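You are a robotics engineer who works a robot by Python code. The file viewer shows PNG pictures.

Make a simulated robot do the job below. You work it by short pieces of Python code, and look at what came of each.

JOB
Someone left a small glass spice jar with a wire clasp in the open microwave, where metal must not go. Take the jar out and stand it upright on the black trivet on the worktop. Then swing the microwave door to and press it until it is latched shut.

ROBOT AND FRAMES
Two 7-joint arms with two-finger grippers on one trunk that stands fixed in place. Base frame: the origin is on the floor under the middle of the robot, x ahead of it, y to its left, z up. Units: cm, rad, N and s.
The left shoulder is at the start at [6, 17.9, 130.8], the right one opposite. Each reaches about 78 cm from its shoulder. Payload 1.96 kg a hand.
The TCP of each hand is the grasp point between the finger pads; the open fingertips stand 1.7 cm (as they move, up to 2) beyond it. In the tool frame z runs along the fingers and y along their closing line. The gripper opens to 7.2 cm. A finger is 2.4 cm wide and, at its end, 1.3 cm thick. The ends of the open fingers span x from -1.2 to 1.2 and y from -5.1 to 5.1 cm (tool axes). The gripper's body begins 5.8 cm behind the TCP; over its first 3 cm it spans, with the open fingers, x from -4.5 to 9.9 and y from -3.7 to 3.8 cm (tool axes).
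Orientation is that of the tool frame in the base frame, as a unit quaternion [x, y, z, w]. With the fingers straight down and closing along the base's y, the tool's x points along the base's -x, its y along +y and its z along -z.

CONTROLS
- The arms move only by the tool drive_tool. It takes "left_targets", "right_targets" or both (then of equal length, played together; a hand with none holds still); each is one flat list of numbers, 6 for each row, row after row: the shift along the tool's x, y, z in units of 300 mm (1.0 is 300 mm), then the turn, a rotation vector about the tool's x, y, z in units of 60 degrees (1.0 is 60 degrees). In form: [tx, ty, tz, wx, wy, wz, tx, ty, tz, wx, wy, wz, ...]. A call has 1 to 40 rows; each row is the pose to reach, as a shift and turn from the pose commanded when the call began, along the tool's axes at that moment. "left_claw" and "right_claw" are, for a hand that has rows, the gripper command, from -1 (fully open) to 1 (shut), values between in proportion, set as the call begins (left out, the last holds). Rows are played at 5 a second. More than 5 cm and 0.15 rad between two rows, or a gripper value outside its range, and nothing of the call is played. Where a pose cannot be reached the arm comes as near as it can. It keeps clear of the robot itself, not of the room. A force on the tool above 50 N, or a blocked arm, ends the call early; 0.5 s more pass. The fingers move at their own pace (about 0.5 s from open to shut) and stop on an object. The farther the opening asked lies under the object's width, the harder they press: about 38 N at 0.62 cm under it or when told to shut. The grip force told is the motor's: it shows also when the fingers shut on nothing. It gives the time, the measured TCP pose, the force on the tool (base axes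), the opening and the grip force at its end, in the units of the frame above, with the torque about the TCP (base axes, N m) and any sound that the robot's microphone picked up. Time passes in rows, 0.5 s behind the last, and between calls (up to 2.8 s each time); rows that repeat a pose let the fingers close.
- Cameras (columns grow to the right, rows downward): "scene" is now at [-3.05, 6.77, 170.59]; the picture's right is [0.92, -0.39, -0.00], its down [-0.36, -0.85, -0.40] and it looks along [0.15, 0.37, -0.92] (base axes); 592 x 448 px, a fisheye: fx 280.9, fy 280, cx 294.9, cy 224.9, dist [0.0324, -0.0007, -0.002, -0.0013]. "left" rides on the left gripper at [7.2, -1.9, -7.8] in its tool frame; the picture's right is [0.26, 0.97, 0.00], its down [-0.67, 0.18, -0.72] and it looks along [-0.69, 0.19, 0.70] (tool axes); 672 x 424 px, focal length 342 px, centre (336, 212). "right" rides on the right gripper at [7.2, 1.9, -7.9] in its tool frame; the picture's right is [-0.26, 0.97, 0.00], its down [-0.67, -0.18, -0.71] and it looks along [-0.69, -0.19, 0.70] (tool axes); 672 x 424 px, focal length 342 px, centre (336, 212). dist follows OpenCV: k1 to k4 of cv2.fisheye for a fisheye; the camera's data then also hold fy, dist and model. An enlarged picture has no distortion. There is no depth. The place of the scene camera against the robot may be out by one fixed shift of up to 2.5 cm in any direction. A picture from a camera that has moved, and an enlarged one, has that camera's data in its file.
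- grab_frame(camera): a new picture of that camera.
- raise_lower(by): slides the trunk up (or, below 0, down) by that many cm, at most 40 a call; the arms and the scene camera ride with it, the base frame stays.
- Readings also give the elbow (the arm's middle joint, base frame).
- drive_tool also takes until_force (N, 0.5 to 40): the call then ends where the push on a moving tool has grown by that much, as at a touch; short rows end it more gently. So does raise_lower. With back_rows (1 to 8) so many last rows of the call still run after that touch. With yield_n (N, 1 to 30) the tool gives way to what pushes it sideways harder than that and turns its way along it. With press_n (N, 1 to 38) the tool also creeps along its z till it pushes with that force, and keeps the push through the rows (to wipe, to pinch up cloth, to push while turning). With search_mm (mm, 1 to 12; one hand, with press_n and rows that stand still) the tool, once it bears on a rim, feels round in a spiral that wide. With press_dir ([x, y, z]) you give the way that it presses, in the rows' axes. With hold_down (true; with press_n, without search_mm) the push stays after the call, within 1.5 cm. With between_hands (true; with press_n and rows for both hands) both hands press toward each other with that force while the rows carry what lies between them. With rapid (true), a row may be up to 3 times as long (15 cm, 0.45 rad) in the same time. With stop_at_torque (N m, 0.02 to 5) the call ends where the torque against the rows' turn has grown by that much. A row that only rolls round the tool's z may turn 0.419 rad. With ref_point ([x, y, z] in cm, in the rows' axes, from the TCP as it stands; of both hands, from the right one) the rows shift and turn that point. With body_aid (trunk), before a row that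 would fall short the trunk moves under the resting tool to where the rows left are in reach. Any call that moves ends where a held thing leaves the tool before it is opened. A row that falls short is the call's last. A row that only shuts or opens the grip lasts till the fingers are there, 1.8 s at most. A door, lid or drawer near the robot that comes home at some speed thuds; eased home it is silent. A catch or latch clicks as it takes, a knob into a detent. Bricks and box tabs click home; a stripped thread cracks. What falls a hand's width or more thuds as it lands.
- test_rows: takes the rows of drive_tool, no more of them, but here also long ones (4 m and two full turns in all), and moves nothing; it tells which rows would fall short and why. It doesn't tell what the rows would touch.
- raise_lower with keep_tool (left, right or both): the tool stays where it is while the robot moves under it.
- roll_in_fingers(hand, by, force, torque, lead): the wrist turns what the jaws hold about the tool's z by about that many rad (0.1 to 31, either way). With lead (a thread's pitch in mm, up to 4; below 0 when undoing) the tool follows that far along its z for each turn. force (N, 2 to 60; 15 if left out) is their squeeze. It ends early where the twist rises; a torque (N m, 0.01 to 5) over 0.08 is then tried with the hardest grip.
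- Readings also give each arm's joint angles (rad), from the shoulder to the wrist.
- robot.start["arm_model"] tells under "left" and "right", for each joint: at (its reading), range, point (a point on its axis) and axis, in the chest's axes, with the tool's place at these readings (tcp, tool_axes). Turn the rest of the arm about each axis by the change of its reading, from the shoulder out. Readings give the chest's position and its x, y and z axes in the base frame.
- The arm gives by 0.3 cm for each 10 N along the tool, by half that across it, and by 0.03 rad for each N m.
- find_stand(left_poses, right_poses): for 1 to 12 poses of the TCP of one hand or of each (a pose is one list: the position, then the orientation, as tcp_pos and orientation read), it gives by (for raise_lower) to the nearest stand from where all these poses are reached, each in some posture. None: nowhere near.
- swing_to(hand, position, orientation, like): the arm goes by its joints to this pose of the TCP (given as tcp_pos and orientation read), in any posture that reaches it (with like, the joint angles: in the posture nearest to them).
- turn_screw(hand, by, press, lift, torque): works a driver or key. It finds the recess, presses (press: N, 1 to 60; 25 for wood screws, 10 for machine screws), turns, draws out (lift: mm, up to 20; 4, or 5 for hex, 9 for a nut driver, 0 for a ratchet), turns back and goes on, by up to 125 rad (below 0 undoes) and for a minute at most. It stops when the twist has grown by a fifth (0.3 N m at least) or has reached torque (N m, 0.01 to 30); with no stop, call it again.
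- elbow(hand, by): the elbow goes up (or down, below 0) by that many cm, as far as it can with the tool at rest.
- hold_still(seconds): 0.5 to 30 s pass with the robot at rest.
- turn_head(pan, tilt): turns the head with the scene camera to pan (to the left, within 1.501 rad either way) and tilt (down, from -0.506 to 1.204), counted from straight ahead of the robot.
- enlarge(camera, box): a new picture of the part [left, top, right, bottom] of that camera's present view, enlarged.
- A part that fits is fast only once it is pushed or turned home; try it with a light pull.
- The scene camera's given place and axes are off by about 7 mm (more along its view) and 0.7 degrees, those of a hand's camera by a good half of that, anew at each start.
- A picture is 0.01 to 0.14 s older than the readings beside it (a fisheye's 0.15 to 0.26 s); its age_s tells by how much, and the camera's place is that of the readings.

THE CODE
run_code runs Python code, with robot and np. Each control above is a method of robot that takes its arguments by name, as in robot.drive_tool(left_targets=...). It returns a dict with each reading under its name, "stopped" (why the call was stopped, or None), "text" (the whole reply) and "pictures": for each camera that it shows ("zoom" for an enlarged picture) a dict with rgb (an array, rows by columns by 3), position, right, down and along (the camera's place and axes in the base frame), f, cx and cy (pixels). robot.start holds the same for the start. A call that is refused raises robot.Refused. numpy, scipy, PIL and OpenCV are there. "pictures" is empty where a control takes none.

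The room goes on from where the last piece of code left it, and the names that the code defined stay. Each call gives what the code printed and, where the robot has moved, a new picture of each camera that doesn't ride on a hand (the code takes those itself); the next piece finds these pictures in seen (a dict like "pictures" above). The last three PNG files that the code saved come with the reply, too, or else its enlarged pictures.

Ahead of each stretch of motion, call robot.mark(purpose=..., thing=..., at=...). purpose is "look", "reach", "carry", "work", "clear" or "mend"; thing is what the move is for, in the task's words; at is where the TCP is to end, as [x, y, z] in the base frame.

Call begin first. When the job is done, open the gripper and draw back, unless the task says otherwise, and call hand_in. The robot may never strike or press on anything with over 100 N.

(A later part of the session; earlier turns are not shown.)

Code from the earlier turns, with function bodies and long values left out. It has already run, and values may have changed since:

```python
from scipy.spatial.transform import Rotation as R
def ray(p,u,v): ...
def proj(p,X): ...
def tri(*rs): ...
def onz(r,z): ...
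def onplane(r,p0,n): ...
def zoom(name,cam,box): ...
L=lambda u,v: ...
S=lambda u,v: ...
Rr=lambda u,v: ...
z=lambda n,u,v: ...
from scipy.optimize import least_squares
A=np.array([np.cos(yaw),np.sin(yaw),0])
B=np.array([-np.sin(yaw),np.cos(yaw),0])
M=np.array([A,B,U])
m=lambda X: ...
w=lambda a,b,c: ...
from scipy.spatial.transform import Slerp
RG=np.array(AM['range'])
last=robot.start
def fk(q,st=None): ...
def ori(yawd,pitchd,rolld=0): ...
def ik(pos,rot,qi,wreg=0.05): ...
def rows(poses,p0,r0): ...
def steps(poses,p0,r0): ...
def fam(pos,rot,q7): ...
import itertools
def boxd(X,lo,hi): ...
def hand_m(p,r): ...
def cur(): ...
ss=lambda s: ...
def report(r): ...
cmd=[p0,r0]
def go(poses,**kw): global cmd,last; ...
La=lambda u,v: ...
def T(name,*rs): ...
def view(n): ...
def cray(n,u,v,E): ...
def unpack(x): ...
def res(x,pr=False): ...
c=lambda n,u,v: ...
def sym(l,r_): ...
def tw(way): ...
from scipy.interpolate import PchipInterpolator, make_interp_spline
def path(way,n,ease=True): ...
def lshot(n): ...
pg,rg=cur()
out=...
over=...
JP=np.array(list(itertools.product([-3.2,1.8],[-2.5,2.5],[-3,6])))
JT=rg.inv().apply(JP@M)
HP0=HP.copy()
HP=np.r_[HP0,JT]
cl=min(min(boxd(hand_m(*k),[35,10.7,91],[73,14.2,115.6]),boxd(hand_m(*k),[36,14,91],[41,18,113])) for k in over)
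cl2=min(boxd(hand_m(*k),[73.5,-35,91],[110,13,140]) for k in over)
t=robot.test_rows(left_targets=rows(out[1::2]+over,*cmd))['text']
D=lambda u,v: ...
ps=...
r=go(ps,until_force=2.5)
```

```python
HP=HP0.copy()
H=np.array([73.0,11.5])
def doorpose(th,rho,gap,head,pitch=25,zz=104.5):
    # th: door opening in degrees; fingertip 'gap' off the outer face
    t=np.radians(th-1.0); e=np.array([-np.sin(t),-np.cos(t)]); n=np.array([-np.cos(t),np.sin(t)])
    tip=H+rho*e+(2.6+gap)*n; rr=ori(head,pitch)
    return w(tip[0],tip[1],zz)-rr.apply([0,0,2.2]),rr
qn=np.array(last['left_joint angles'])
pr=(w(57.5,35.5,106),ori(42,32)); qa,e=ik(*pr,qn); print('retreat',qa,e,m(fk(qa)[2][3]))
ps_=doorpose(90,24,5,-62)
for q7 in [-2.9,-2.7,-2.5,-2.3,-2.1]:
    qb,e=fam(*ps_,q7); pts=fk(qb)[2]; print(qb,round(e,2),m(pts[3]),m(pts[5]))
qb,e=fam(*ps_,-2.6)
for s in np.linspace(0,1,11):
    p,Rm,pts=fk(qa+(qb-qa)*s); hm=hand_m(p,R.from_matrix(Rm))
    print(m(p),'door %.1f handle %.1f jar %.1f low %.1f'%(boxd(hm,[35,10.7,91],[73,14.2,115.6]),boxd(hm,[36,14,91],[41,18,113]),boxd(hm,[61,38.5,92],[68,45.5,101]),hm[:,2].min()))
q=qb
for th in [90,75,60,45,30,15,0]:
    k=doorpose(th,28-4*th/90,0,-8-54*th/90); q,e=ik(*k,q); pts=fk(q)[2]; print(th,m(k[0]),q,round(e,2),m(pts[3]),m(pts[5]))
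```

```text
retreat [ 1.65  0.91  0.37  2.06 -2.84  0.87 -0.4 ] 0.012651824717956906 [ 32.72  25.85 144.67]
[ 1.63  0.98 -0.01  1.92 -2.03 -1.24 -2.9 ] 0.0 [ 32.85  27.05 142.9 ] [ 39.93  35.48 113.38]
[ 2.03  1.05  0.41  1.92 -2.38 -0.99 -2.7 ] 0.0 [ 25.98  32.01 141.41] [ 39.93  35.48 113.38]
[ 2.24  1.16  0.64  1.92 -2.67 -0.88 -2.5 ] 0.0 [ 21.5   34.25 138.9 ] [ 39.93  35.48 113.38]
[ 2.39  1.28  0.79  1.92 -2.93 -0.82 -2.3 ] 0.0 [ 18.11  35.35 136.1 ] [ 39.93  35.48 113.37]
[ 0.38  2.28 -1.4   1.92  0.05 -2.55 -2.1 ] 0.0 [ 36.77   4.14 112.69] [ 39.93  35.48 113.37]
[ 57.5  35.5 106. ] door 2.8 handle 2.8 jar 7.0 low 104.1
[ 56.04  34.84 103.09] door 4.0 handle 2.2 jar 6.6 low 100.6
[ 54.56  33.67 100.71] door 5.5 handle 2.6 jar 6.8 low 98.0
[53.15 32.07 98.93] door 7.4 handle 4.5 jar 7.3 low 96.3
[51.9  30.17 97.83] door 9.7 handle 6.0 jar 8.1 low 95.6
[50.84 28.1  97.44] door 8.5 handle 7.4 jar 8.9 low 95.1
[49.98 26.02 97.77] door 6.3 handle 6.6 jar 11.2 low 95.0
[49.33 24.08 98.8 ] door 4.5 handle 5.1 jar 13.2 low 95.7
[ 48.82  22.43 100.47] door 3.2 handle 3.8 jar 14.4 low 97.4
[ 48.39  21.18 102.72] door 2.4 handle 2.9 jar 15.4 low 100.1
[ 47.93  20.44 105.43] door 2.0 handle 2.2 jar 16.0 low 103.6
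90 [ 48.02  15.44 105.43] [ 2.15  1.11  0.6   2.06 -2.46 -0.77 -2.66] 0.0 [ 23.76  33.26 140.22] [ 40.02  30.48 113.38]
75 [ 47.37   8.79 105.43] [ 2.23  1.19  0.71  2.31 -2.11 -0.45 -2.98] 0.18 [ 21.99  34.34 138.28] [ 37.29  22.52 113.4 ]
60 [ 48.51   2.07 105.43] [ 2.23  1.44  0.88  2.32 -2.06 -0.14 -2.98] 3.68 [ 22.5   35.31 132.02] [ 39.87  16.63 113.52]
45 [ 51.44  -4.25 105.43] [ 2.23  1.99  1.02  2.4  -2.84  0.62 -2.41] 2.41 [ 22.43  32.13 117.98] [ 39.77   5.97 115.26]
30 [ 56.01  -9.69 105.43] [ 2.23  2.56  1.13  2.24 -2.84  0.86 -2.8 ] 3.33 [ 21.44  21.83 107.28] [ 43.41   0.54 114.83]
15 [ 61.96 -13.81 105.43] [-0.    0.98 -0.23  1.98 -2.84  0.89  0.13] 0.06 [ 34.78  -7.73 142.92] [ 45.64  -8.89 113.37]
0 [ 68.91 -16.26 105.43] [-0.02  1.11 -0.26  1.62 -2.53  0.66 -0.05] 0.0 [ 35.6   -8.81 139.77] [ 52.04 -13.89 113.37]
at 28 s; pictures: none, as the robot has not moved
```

```python
def doorpose(th,rho,gap,head,pitch=25,roll=-90,zz=104.5):
    t=np.radians(th-1.0); e=np.array([-np.sin(t),-np.cos(t)]); n=np.array([-np.cos(t),np.sin(t)])
    tip=H+rho*e+(2.6+gap)*n; rr=ori(head,pitch,roll)
    return w(tip[0],tip[1],zz)-rr.apply([0,0,2.2]),rr
def arc(th,gap=0.5): return doorpose(th,28-4*th/90,gap,-6-60*th/90,20+15*th/90)
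def ik2(pos,rot,qi,q3=-0.45):
    def f(q):
        p,Rm,_=fk(q)
        return np.r_[p-pos,20*(R.from_matrix(Rm)*rot.inv()).as_rotvec(),0.05*(q-qi),0.08*(q[2]-q3)]
    s=least_squares(f,np.clip(qi,RG[:,0]+.03,RG[:,1]-.03),bounds=(RG[:,0]+.02,RG[:,1]-.02))
    return s.x,np.linalg.norm(s.fun[:6])
def path2(keys,n,ease=True):
    Pk=np.array([k[0] for k in keys]); r_0=keys[0][1]; Rv=np.array([(r_0.inv()*k[1]).as_rotvec() for k in keys])
    d=np.r_[0,np.cumsum(np.linalg.norm(np.diff(Pk,axis=0),axis=1)+12*np.linalg.norm(np.diff(Rv,axis=0),axis=1))]
    f=PchipInterpolator(d/d[-1],np.c_[Pk@M.T,Rv]); t=np.arange(1,n+1)/n; s=0.3*t+0.7*ss(t) if ease else t
    return [(w(*k[:3]),r_0*R.from_rotvec(k[3:])) for k in f(s)]
pc,rc=cur(); kpre=arc(90,5); sl=Slerp([0,1],R.concatenate([rc,kpre[1]]))
back=path2([(pc,rc),(w(62.5,39.9,96.6),rc),(w(59.3,36.7,99),sl(0.06))],6)
tran=path2([back[-1],(w(54,31,102),sl(0.4)),kpre],18)
q=qn
for k in back[1::2]+tran[1::2]+[arc(t) for t in [90,75,60,45,30,15,0]]:
    q,e=ik2(*k,q); pts=fk(q)[2]; hm=hand_m(*k); fa=np.array([m(pts[3]+(pts[5]-pts[3])*s) for s in np.linspace(0,1,12)])
    print(m(k[0]),q,round(e,2),'el',m(pts[3]),'door %.1f handle %.1f jar %.1f fore %.1f'%(boxd(hm,[35,10.7,91],[73,14.2,115.6]),boxd(hm,[37,14,91],[40,18,113]),boxd(hm,[61,38.5,92],[68,45.5,101]),boxd(fa,[35,10.7,91],[73,16,115.6])))
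print(robot.test_rows(left_targets=rows(back+tran+[arc(t) for t in np.linspace(90,0,13)],*cmd))['text'])
```

```text
[63.07 40.48 96.24] [ 0.87  1.48 -0.48  1.49 -2.68  0.78  0.38] 0.0 el [ 43.73  13.06 130.02] door 6.4 handle 9.0 jar 0.1 fore 4.5
[60.62 38.01 97.91] [ 0.83  1.36 -0.46  1.7  -2.75  0.86  0.43] 0.0 el [ 43.79  11.9  133.17] door 4.3 handle 5.7 jar 2.5 fore 4.4
[59.3 36.7 99. ] [ 0.62  1.41 -0.66  1.82 -2.84  0.82  0.76] 0.02 el [ 43.97   6.77 132.37] door 3.7 handle 4.2 jar 3.6 fore 2.9
[58.41 35.88 99.49] [ 0.6   1.37 -0.64  1.88 -2.84  0.83  0.76] 1.5 el [ 43.85   6.21 133.29] door 3.9 handle 4.0 jar 4.3 fore 2.4
[ 56.95  34.45 100.3 ] [ 2.23  1.41  0.91  1.97 -2.84  0.8  -1.11] 2.36 el [ 22.57  35.23 133.  ] door 4.6 handle 1.8 jar 5.3 fore 10.8
[ 55.2   32.54 101.29] [ 2.23  1.24  0.84  2.05 -2.84  0.58 -0.96] 1.7 el [ 22.34  34.56 137.23] door 6.0 handle 2.5 jar 6.7 fore 11.7
[ 53.48  30.27 102.31] [ 2.23  1.1   0.79  2.09 -2.84  0.29 -0.85] 1.57 el [ 22.1   33.45 140.75] door 8.3 handle 5.0 jar 8.5 fore 13.2
[ 51.86  27.82 103.31] [ 1.74  0.81  0.2   2.12 -1.36 -0.51 -2.  ] 0.0 el [ 29.85  26.31 146.89] door 8.5 handle 6.0 jar 11.0 fore 15.3
[ 50.42  25.37 104.21] [ 1.41  0.8  -0.16  2.08 -1.63 -0.84 -1.62] 0.0 el [ 33.9   22.18 147.09] door 6.1 handle 6.0 jar 10.8 fore 16.5
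[ 49.3   23.15 104.95] [ 1.28  0.85 -0.31  2.03 -1.76 -1.08 -1.47] 0.0 el [ 35.9   20.63 146.06] door 4.1 handle 5.1 jar 10.4 fore 17.0
[ 48.54  21.38 105.47] [ 1.22  0.9  -0.38  1.98 -1.83 -1.25 -1.39] 0.0 el [ 37.17  19.96 144.9 ] door 2.6 handle 4.4 jar 10.6 fore 17.0
[ 48.14  20.33 105.76] [ 1.19  0.94 -0.41  1.95 -1.86 -1.35 -1.36] 0.0 el [ 37.94  19.56 144.06] door 1.7 handle 4.0 jar 11.0 fore 16.7
[ 48.22  15.83 105.76] [ 1.08  0.9  -0.4   2.08 -1.76 -1.3  -1.4 ] 0.0 el [ 38.49  16.91 145.04] door 0.0 handle 2.2 jar 13.8 fore 13.1
[ 47.4    9.22 105.68] [ 0.93  0.85 -0.36  2.33 -1.4  -1.27 -1.53] 0.0 el [ 38.86  13.45 146.  ] door 0.0 handle 0.0 jar 19.6 fore 6.3
[ 48.36   2.48 105.6 ] [ 0.68  0.86 -0.29  2.47 -0.92 -1.32 -1.57] 0.0 el [ 39.53   7.65 145.72] door 0.0 handle 0.4 jar 25.5 fore 0.0
[ 51.13  -3.9  105.52] [ 0.36  0.88 -0.22  2.45 -0.41 -1.32 -1.47] 0.0 el [ 38.26   0.15 145.17] door 0.0 handle 1.4 jar 31.1 fore 4.8
[ 55.57  -9.45 105.43] [ 0.07  0.92 -0.24  2.28  0.01 -1.17 -1.36] 0.0 el [ 35.37  -5.92 144.25] door 5.6 handle 8.9 jar 36.1 fore 12.7
[ 61.43 -13.71 105.34] [-0.11  1.02 -0.31  1.99  0.35 -0.94 -1.36] 0.0 el [ 33.51  -9.62 141.97] door 11.4 handle 16.5 jar 40.5 fore 19.6
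[ 68.33 -16.33 105.25] [-0.15  1.18 -0.38  1.62  0.7  -0.72 -1.52] 0.0 el [ 33.75 -11.34 138.01] door 15.8 handle 23.6 jar 44.1 fore 24.5
left hand would fall short: row 8, 9, 10, 11, 12, 13, 14, 15, 16, 17, 18, 19, 20, 21, 22, 23, 24, 25, 26, 27, 28, 29, 30, 31, 32, 33, 34, 35, 36 (row 8: joint 5 at its end (1 is at the shoulder); short by 1.1 cm and 0.07 rad; another posture of the arm reaches the last pose; with body_aid the robot looks for a place from which the rows are in reach)
at 28 s; pictures: scene
```

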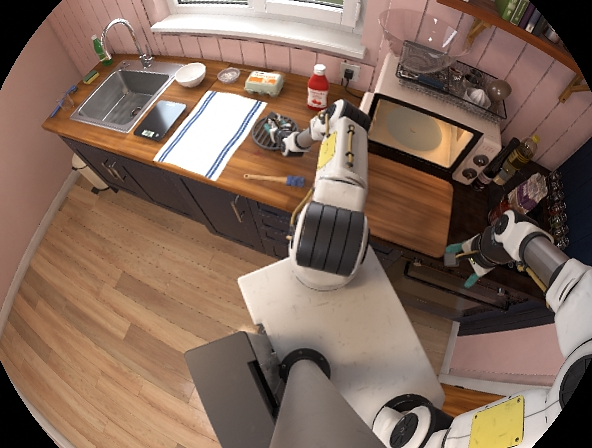

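```python
back=path2([(pc,rc),(w(62.8,40.2,97.2),ori(45,22.5)),(w(60.3,37.7,102),ori(45,26))],7)
qa=qn
for k in back: qa,e=ik2(*k,qa,-0.52)
qb,e=ik2(*kpre,np.array([1.19,.94,-.41,1.95,-1.86,-1.35,-1.36]),-0.42)
print(qa,qb)
n=20; tran=[]
for i in range(1,n+1):
    t=i/n; s=0.5*t+0.5*ss(t); q=qa+(qb-qa)*s; p,Rm,pts=fk(q)
    p=p.copy(); p[2]=102+(kpre[0][2]-102)*(1-(1-s)**2)
    tran.append((p,R.from_matrix(Rm)))
tran[-1]=kpre
q=qn
for k in back[::2]+tran[1::2]:
    q,e=ik2(*k,q,-.5); pts=fk(q)[2]; hm=hand_m(*k); fa=np.array([m(pts[3]+(pts[5]-pts[3])*s) for s in np.linspace(0,1,12)])
    print(m(k[0]),q,round(e,2),'el',m(pts[3]),'door %.1f handle %.1f jar %.1f fore %.1f'%(boxd(hm,[35,10.7,91],[73,14.2,115.6]),boxd(hm,[37,14,91],[40,18,113]),boxd(hm,[61.5,39,92],[67.5,45,101]),boxd(fa,[35,10.7,91],[73,14.1,115.4])))
print(steps(back+tran,*cmd))
print(robot.test_rows(left_targets=rows(back+tran+[arc(t) for t in np.linspace(90,0,13)],*cmd))['text'])
```

```text
[ 0.76  1.22 -0.52  1.83 -2.78  0.76  0.46] [ 1.18  0.94 -0.41  1.95 -1.85 -1.35 -1.36]
[64.44 41.86 95.59] [ 0.9   1.54 -0.51  1.37 -2.66  0.71  0.38] 0.0 el [ 43.53  13.74 128.5 ] door 7.7 handle 11.0 jar 1.3 fore 6.5
[62.61 40.   97.46] [ 0.84  1.43 -0.5   1.56 -2.69  0.77  0.41] 0.0 el [ 43.85  12.22 131.33] door 5.9 handle 8.4 jar 1.1 fore 6.4
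[ 61.01  38.4  100.12] [ 0.8   1.3  -0.5   1.74 -2.74  0.79  0.43] 0.0 el [ 43.65  11.03 134.93] door 4.4 handle 6.3 jar 2.6 fore 7.0
[ 60.3  37.7 102. ] [ 0.78  1.21 -0.51  1.83 -2.78  0.77  0.43] 0.0 el [ 43.18  10.62 137.39] door 3.8 handle 5.4 jar 3.6 fore 7.8
[ 57.8   38.98 102.47] [ 0.78  1.14 -0.54  1.88 -2.75  0.61  0.34] 0.0 el [ 42.67  10.58 139.15] door 4.3 handle 5.4 jar 2.1 fore 9.1
[ 54.29  39.8  103.06] [ 0.77  1.06 -0.58  1.93 -2.71  0.38  0.22] 0.0 el [ 41.84  10.49 141.38] door 5.0 handle 5.6 jar 2.3 fore 11.0
[ 50.31  39.36 103.69] [ 0.76  0.97 -0.63  1.98 -2.73  0.11  0.14] 0.0 el [ 40.71  10.44 143.7 ] door 6.1 handle 8.4 jar 6.4 fore 13.3
[ 46.7   37.26 104.3 ] [ 0.83  0.84 -0.61  2.02 -2.83 -0.17  0.07] 0.0 el [ 38.8   11.89 146.49] door 9.0 handle 9.5 jar 10.8 fore 15.9
[ 44.27  33.74 104.82] [ 0.97  0.73 -0.49  2.04 -2.82 -0.42 -0.09] 0.0 el [ 36.41  14.29 148.79] door 10.2 handle 9.2 jar 11.9 fore 18.0
[ 43.46  29.58 105.23] [ 1.09  0.68 -0.4   2.04 -2.64 -0.63 -0.36] 0.0 el [ 34.97  16.06 149.63] door 9.6 handle 6.8 jar 12.9 fore 19.3
[ 44.08  25.72 105.51] [ 1.15  0.7  -0.37  2.04 -2.41 -0.83 -0.66] 0.0 el [ 34.85  17.29 149.23] door 6.4 handle 5.0 jar 13.6 fore 19.7
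[ 45.5   22.85 105.67] [ 1.19  0.76 -0.37  2.02 -2.18 -1.02 -0.95] 0.0 el [ 35.63  18.33 147.9 ] door 3.6 handle 4.3 jar 12.8 fore 19.6
[ 47.01  21.12 105.75] [ 1.2   0.85 -0.38  1.99 -2.   -1.19 -1.19] 0.0 el [ 36.77  19.2  146.01] door 2.2 handle 4.0 jar 12.0 fore 19.0
[ 48.14  20.33 105.76] [ 1.2   0.93 -0.4   1.95 -1.86 -1.34 -1.36] 0.0 el [ 37.83  19.71 144.13] door 1.7 handle 4.0 jar 11.7 fore 18.5
(np.float64(2.17103712564852), 0.14543618700786315)
every row is in reach
at 28 s; pictures: scene
```

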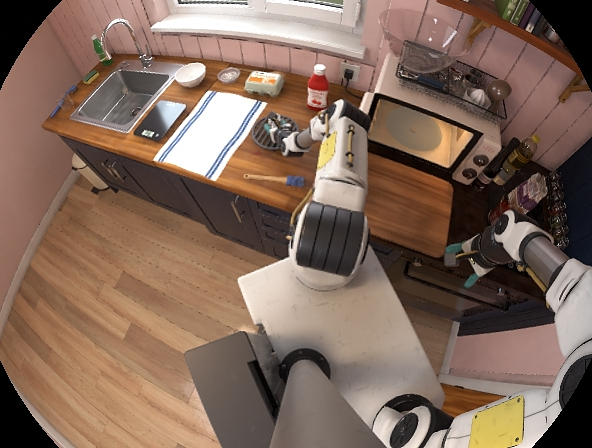

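```python
back=path2([(pc,rc),(w(62.8,40.2,97.2),ori(45,22.5)),(w(60.3,37.7,103),ori(45,26))],7)
robot.mark(purpose='clear',thing='glass spice jar',at=[float(v) for v in back[-1][0]])
r=go([tuple(cmd)],left_claw=-1)
if r['left_gripper_width']>6.8:
    r=go(back)
print([l for l in r['text'].split('\n') if 'sound' in l or 'hear' in l])
lshot('Lf'); zoom('s10','scene',[240,95,320,170]);
```

```text
steps (np.float64(0.0), 0.0)
stopped None | tcp(m) [64.97 42.18 95.05] yaw 44.9 pitch 22.1 yz 0.004 F(m) [ 0.64 -0.34  0.6 ] w 7.2 0.0 q [0.904, 1.571, -0.522, 1.316, -2.648, 0.689, 0.375] elbow [ 42.99  13.82 128.09] chest [0.13, 0.23, 130.68]
steps (np.float64(1.944446459385523), 0.01744075554507776)
stopped None | tcp(m) [ 60.25  37.69 102.88] yaw 45.1 pitch 26.3 yz -0.002 F(m) [-0.43  0.28  0.5 ] w 7.2 0.1 q [0.754, 1.189, -0.534, 1.854, -2.798, 0.752, 0.461] elbow [ 42.93  10.09 138.23] chest [0.14, 0.23, 130.77]
[]
s10 (592, 592, 3) 1923.9 407.2 970.6
at 31 s; pictures: scene, Lf.png, s10.png
```

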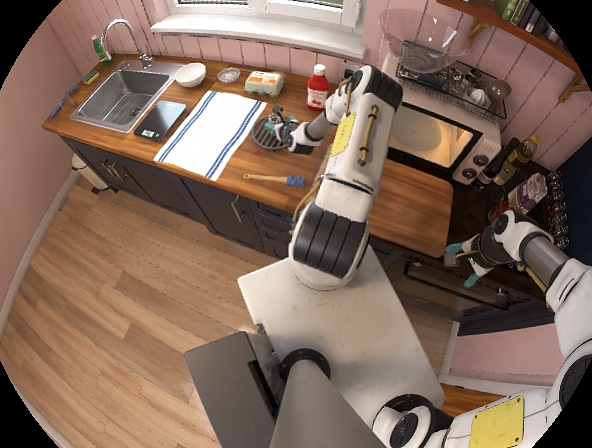

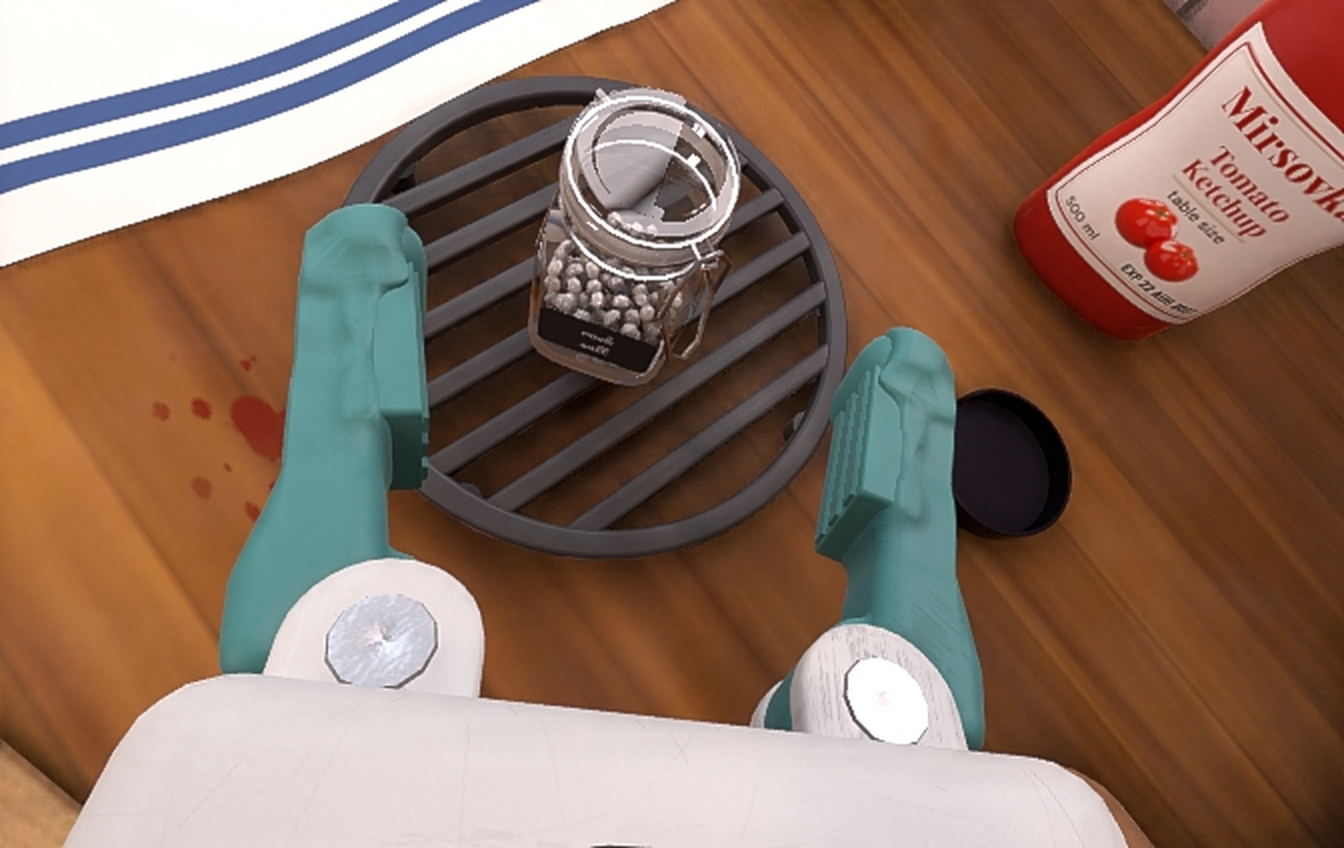

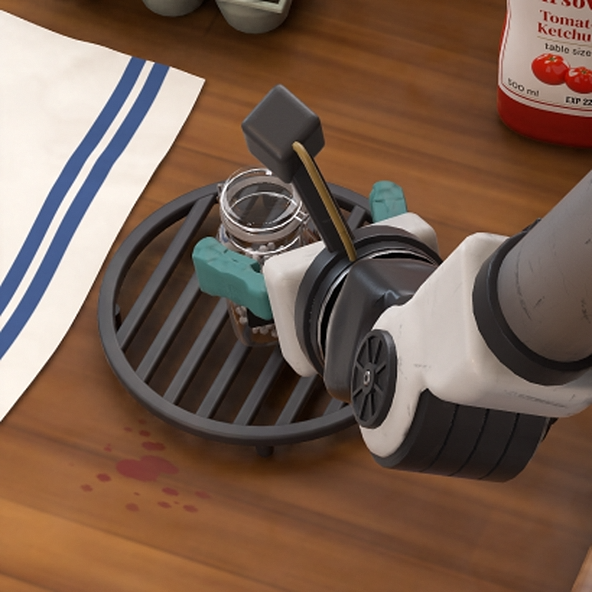

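```python
qa,e=ik2(*cmd,np.array(last['left_joint angles']),-0.53)
n=21; tran=[]
for i in range(1,n+1):
    t=i/n; s=0.5*t+0.5*ss(t); q=qa+(qb-qa)*s; p,Rm,pts=fk(q)
    p=0.5*p+0.5*(cmd[0]+(kpre[0]-cmd[0])*s); p[2]=103+(kpre[0][2]-103)*(1-(1-s)**2)
    tran.append((p,R.from_matrix(Rm)))
tran[-1]=kpre
t=robot.test_rows(left_targets=rows(tran+[arc(t) for t in np.linspace(90,0,13)],*cmd))['text']
cl=[min(boxd(hand_m(*k),*bx) for k in tran[:-3]) for bx in [([35,10.7,91],[73,14.2,115.6]),([37,14,91],[40,18,113]),([61.5,39,92],[67.5,45,101])]]
print(t,cl,steps(tran,*cmd))
if t.startswith('every') and min(cl)>2:
    robot.mark(purpose='reach',thing='microwave door',at=[float(v) for v in kpre[0]])
    r=go(tran,left_claw=1)
    lshot('Lg'); zoom('s11','scene',[240,60,420,230]);
```

```text
every row is in reach [np.float64(2.569866290637357), np.float64(5.343963083116045), np.float64(3.3552305740902164)] (np.float64(1.66370064442852), 0.13830808881544032)
steps (np.float64(1.66370064442852), 0.13830808881544032)
stopped None | tcp(m) [ 48.29  20.23 105.5 ] yaw -65.7 pitch 35.2 yz 0.817 F(m) [-0.36  0.35 -0.3 ] w 0.0 33.2 q [1.417, 0.887, -0.155, 1.962, -2.004, -1.176, -1.3] elbow [ 35.09  23.03 145.15] chest [0.0, 0.34, 130.87]
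s11 (592, 592, 3) 781.2 173.0 565.1
at 36 s; pictures: scene, Lg.png, s11.png
```

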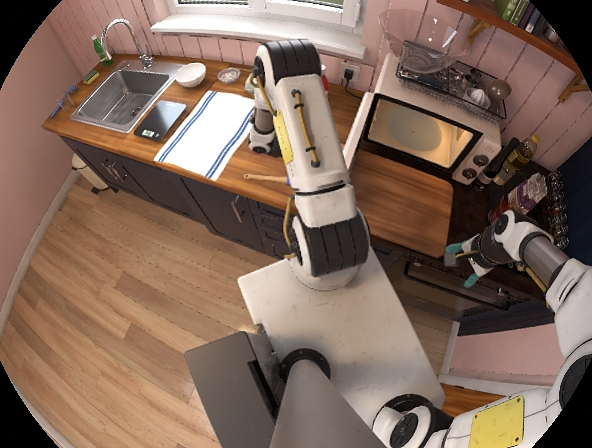

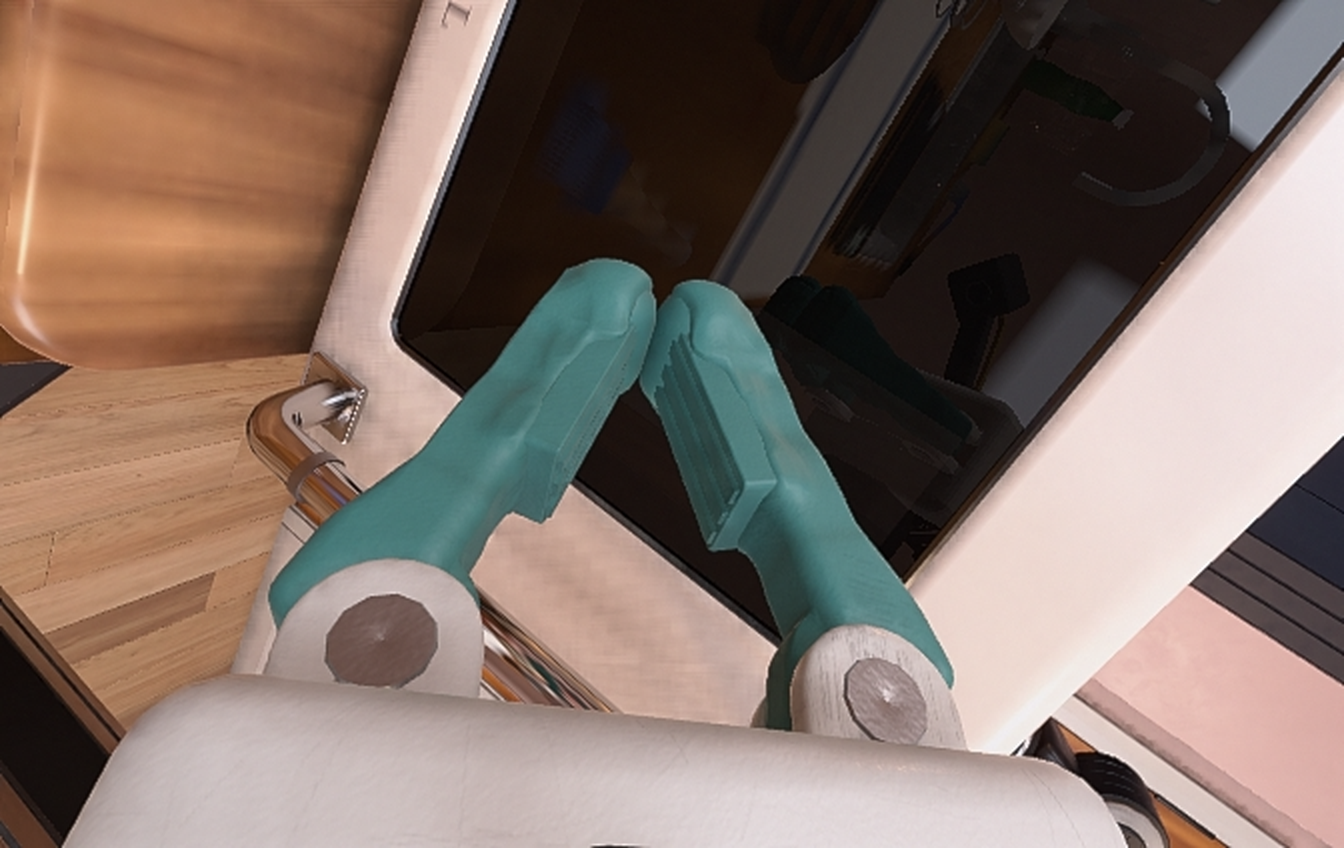

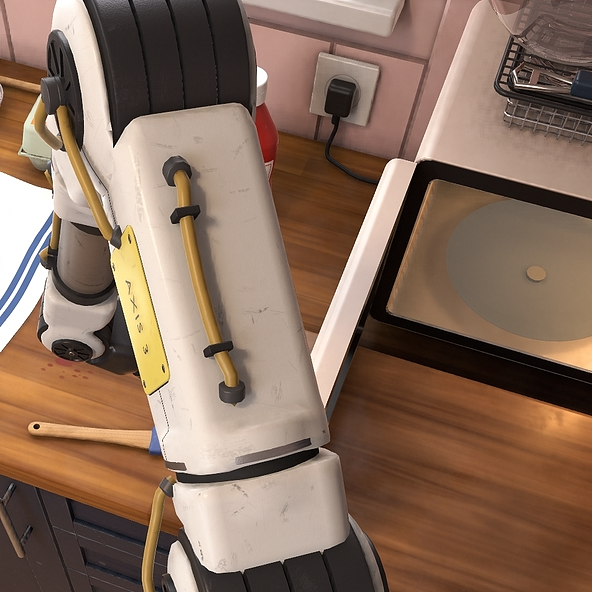

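```python
n=33
ths=[90-85*(0.35*t+0.65*ss(t)) for t in np.arange(1,n+1)/n]
ps=[arc(90,g) for g in [4.0,2.8,1.8,1.1,0.5]]+[arc(t) for t in ths]
t=robot.test_rows(left_targets=rows(ps,*cmd))['text']; print(t)
if t.startswith('every'):
    robot.mark(purpose='work',thing='microwave door',at=[float(v) for v in arc(0,0)[0]])
    r=go(ps); print(r['text'])
    lshot('Lh'); zoom('s12','scene',[350,70,510,210]);
```

```text
every row is in reach
steps (np.float64(1.6011717340277596), 0.0409234212349964)
stopped None | tcp(m) [ 66.21 -15.69 105.05] yaw -9.3 pitch 20.9 yz 0.934 F(m) [-0.86  0.7  -0.6 ] w 0.0 33.3 q [0.721, 1.239, 0.604, 1.744, 0.314, -1.112, -2.225] elbow [ 43.36   5.18 137.05] chest [0.27, 0.25, 130.8]
time_s: 45.0
left_tcp_pos: [58.4, 34.91, 105.05]
left_orientation: [0.381, 0.73, 0.503, 0.262]
left_wrist_force: [-1.1, -0.1, -0.6]
left_moment: [0.03, 0.02, -0.03]
left_gripper_width: 0.0
left_finger_force: 33.3
left_joint angles: [0.721, 1.239, 0.604, 1.744, 0.314, -1.112, -2.225]
left_elbow: [27.47, 33.94, 137.05]
right_tcp_pos: [33.9, 4.22, 117.5]
right_orientation: [0.0, 1.0, -0.001, -0.001]
right_wrist_force: [0.3, -0.5, 0.0]
right_moment: [0.03, 0.03, 0.01]
right_gripper_width: 7.21
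right_finger_force: 0.0
right_joint angles: [-0.539, 0.274, 0.143, 2.079, -0.056, 0.794, 0.716]
right_elbow: [14.8, -12.25, 155.96]
left joints allow a turn about the tool's z of: [1.571, -3.665]
trunk travel left (down, up): [-85.4, 13.6]
chest position: [0.27, 0.25, 130.8]
chest axes: [[1.0, 0.0, -0.0018], [0.0, 1.0, -0.0011], [0.0018, 0.0011, 1.0]]
head pan, tilt: [1.171, 1.162]
s12 (592, 592, 3) 680.9 -135.4 576.9
at 45 s; pictures: scene, Lh.png, s12.png
```

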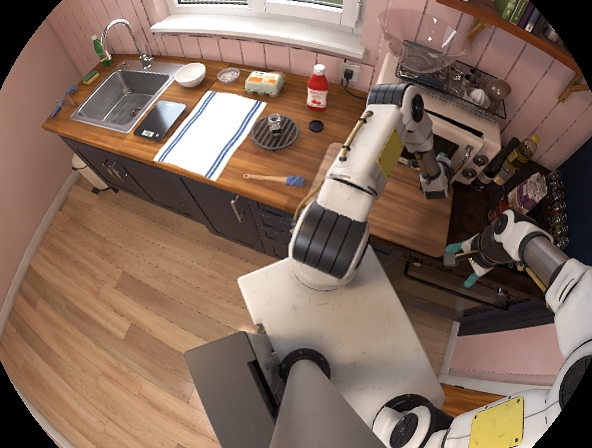

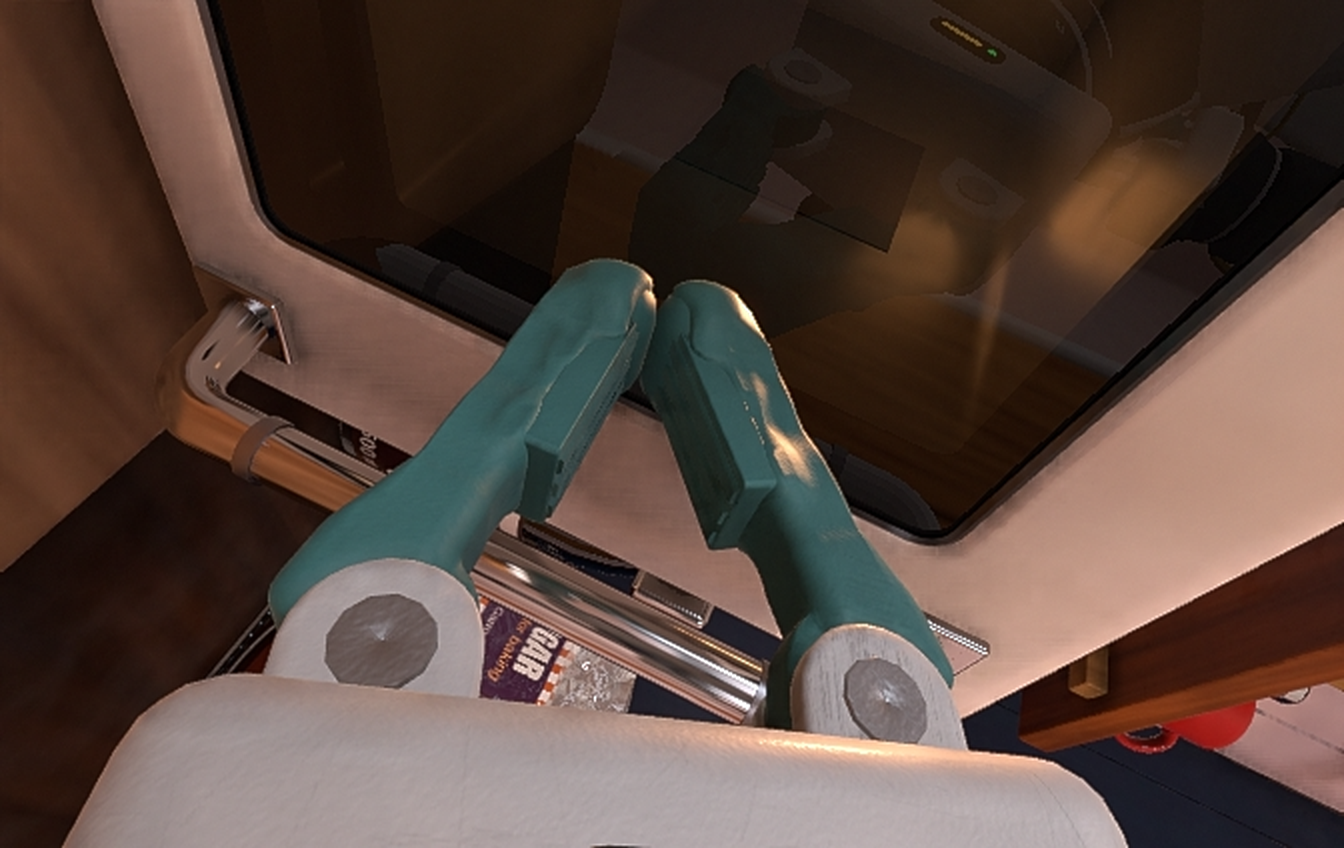

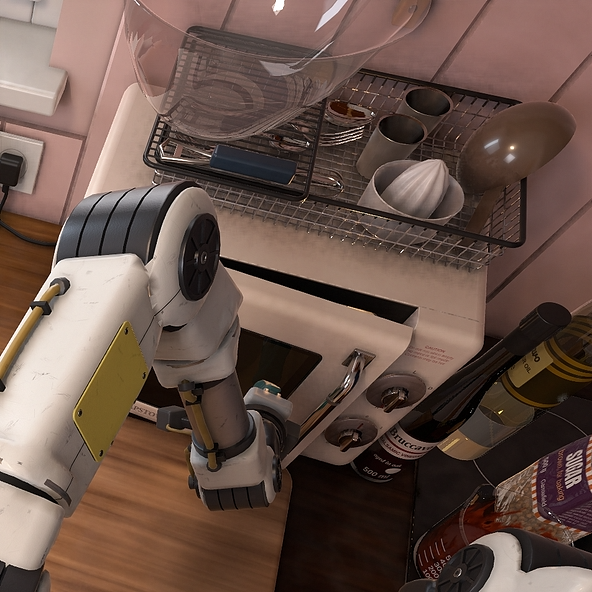

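```python
pz,rz=cmd
ps=[(pz+A*d-B*0.1*min(d,2.5),rz) for d in np.r_[0.4,0.8,1.2,1.5,np.arange(1.7,4.31,0.2)]]
r=go(ps,until_force=22); print(r['text'])
lshot('Li'); zoom('s13','scene',[420,100,510,195]);
```

```text
steps (np.float64(0.40199502484484106), 0.0)
stopped stopped in row 17 (left hand): the force on the tool changed by as much as was asked; the commanded pose now lies on the row's line, as far along as the tool got | tcp(m) [ 68.78 -16.03 105.01] yaw -9.1 pitch 21.3 yz 0.932 F(m) [-6.22  0.05 -0.2 ] w 0.0 33.3 q [0.71, 1.267, 0.6, 1.63, 0.328, -1.023, -2.257] elbow [ 43.42   5.25 136.36] chest [0.15, 0.02, 130.86]
time_s: 49.0
left_tcp_pos: [60.48, 36.46, 105.01]
left_orientation: [0.381, 0.732, 0.501, 0.26]
left_wrist_force: [-4.5, -4.3, -0.2]
left_moment: [0.05, -0.01, 0.01]
left_gripper_width: 0.0
left_finger_force: 33.3
left_joint angles: [0.71, 1.267, 0.6, 1.63, 0.328, -1.023, -2.257]
left_elbow: [27.47, 34.03, 136.36]
right_tcp_pos: [33.8, 4.11, 117.56]
right_orientation: [0.0, 1.0, -0.001, -0.001]
right_wrist_force: [-0.5, -0.5, 0.3]
right_moment: [0.01, -0.03, 0.01]
right_gripper_width: 7.21
right_finger_force: 0.0
right_joint angles: [-0.539, 0.278, 0.143, 2.075, -0.056, 0.794, 0.716]
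right_elbow: [14.92, -11.82, 155.8]
left joints allow a turn about the tool's z of: [1.571, -3.665]
trunk travel left (down, up): [-85.4, 13.6]
chest position: [0.15, 0.02, 130.86]
chest axes: [[1.0, 0.0, -0.0005], [0.0, 1.0, -0.0001], [0.0005, 0.0001, 1.0]]
head pan, tilt: [1.171, 1.162]
heard: click
stopped in row 17 (left hand): the force on the tool changed by as much as was asked; the commanded pose now lies on the row's line, as far along as the tool got
s13 (592, 592, 3) 1093.2 -520.3 681.9
at 49 s; pictures: scene, Li.png, s13.png
```

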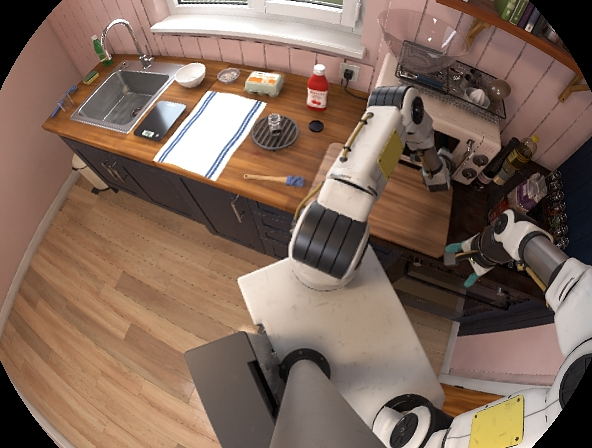

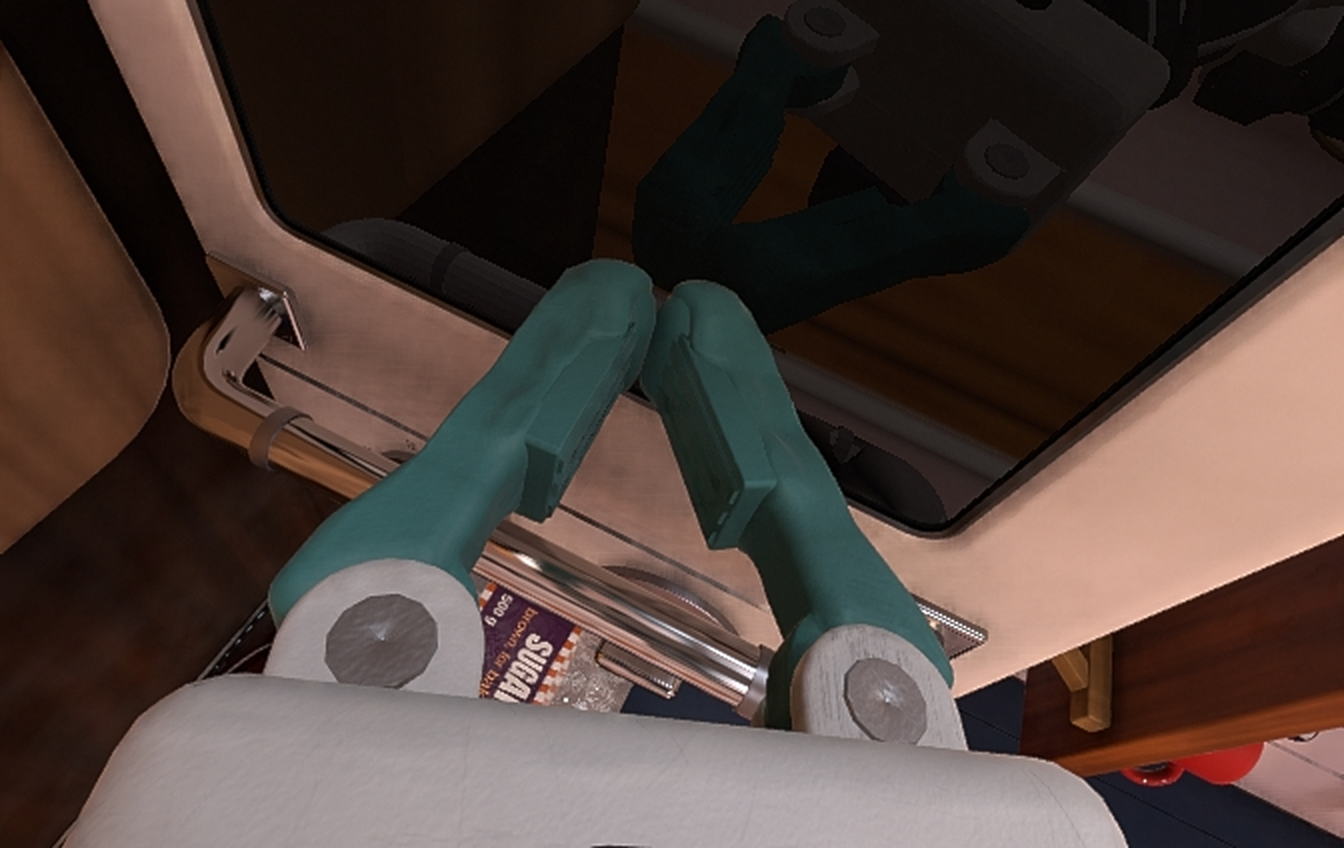

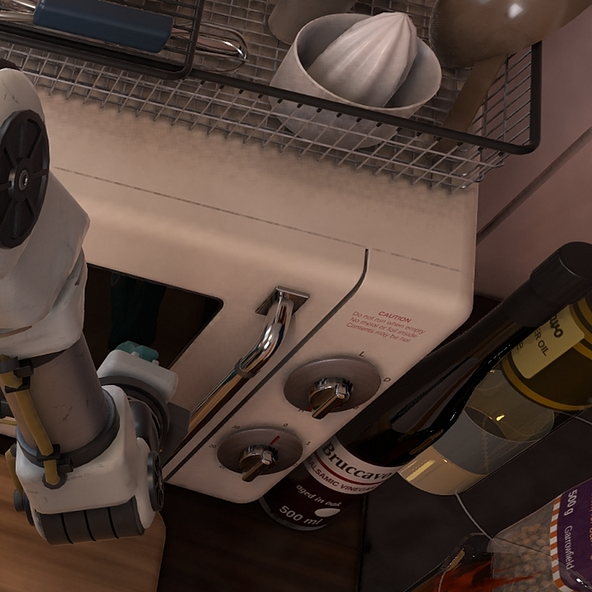

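```python
pz,rz=cmd; end=pz+w(-14,4,5)
robot.mark(purpose='clear',thing='microwave door',at=[float(v) for v in end])
r=go([(pz+(end-pz)*s,rz) for s in [0.08,0.2]])
r=go([(pz+(end-pz)*s,rz) for s in [0.35,0.52,0.69,0.84,0.95,1.0]],left_claw=-1); print([l for l in r['text'].split('\n') if 'heard' in l])
lshot('Lj'); zoom('s14','scene',[380,70,540,220]); zoom('s15','scene',[220,80,340,220]);
```

```text
steps (np.float64(1.8473765182008748), 0.0)
stopped None | tcp(m) [ 65.97 -15.08 105.9 ] yaw -9.1 pitch 21.3 yz 0.932 F(m) [-0.43  0.56  0.2 ] w 0.0 32.7 q [0.737, 1.192, 0.604, 1.789, 0.33, -1.101, -2.218] elbow [ 42.65   5.57 138.25] chest [0.36, 0.27, 130.82]
steps (np.float64(2.6171167341179107), 0.0)
stopped None | tcp(m) [ 55.   -12.14 109.95] yaw -9.0 pitch 20.9 yz 0.934 F(m) [-0.28 -0.15 -0.2 ] w 7.13 0.1 q [0.812, 0.997, 0.691, 2.283, 0.382, -1.393, -2.131] elbow [ 40.78   7.41 143.28] chest [0.31, 0.25, 130.81]
[]
s14 (592, 592, 3) 582.2 -181.7 546.3
s15 (592, 592, 3) 1057.1 359.6 610.4
at 53 s; pictures: scene, Lj.png, s14.png, s15.png
```

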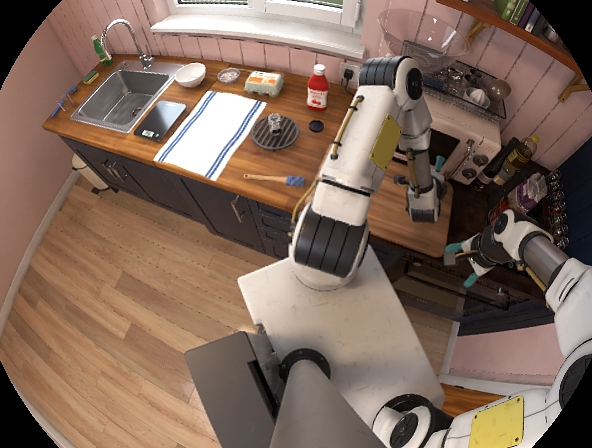

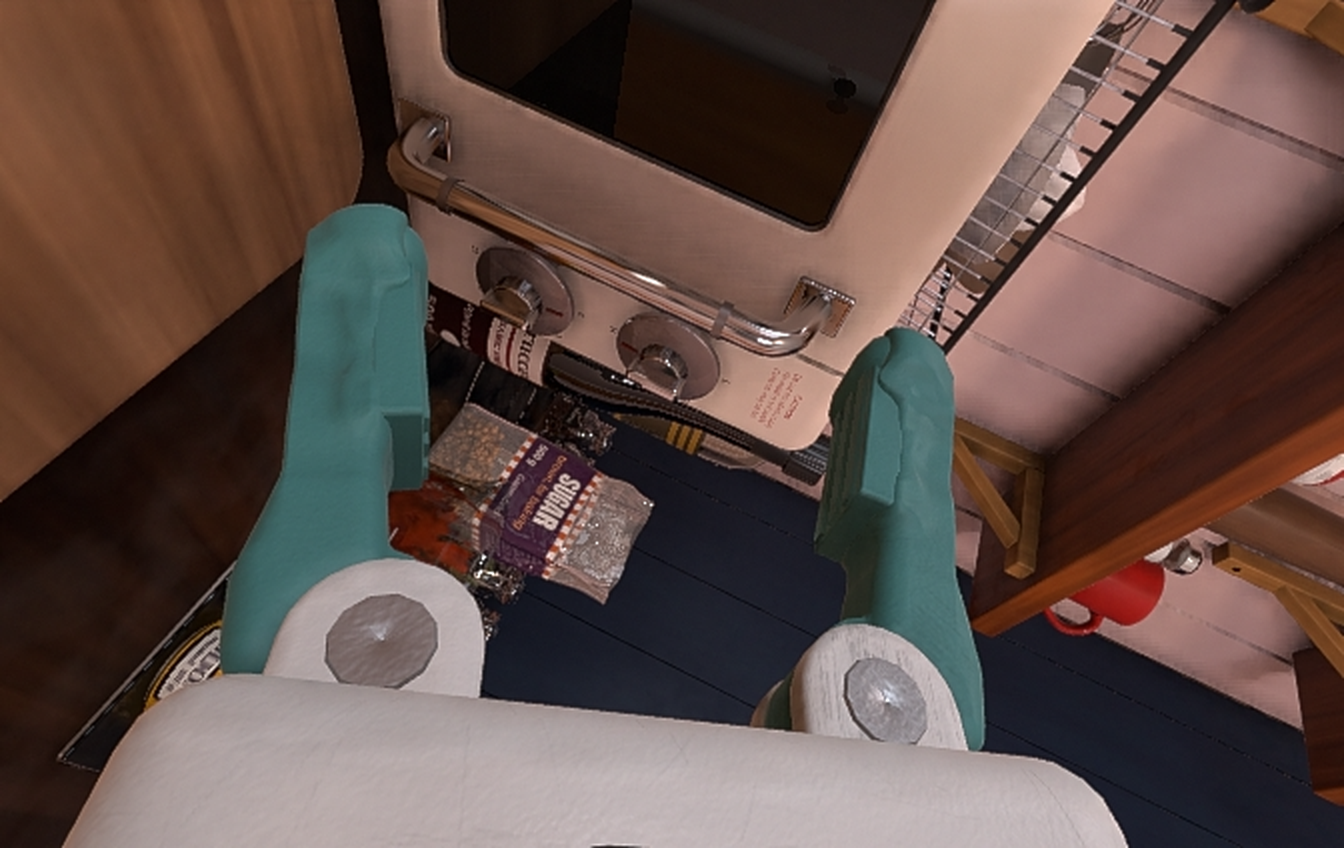

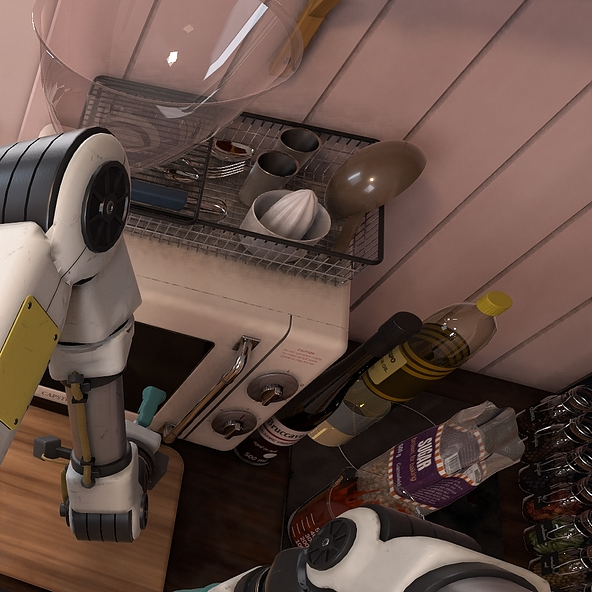

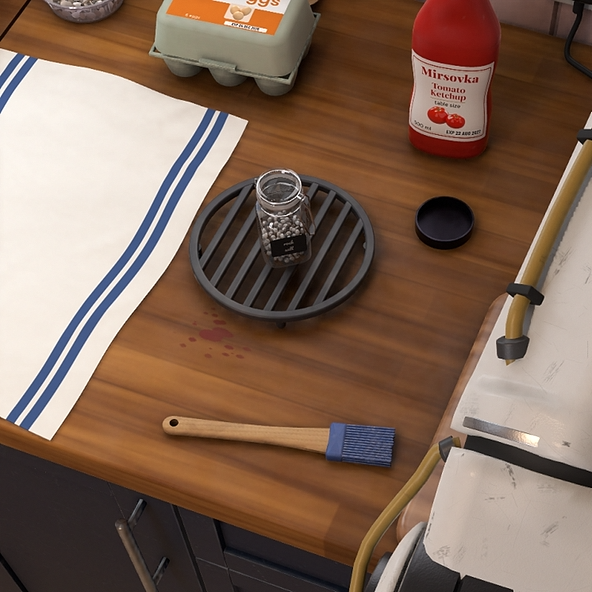

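Request:
hand_in()

```text
Handed in.
```

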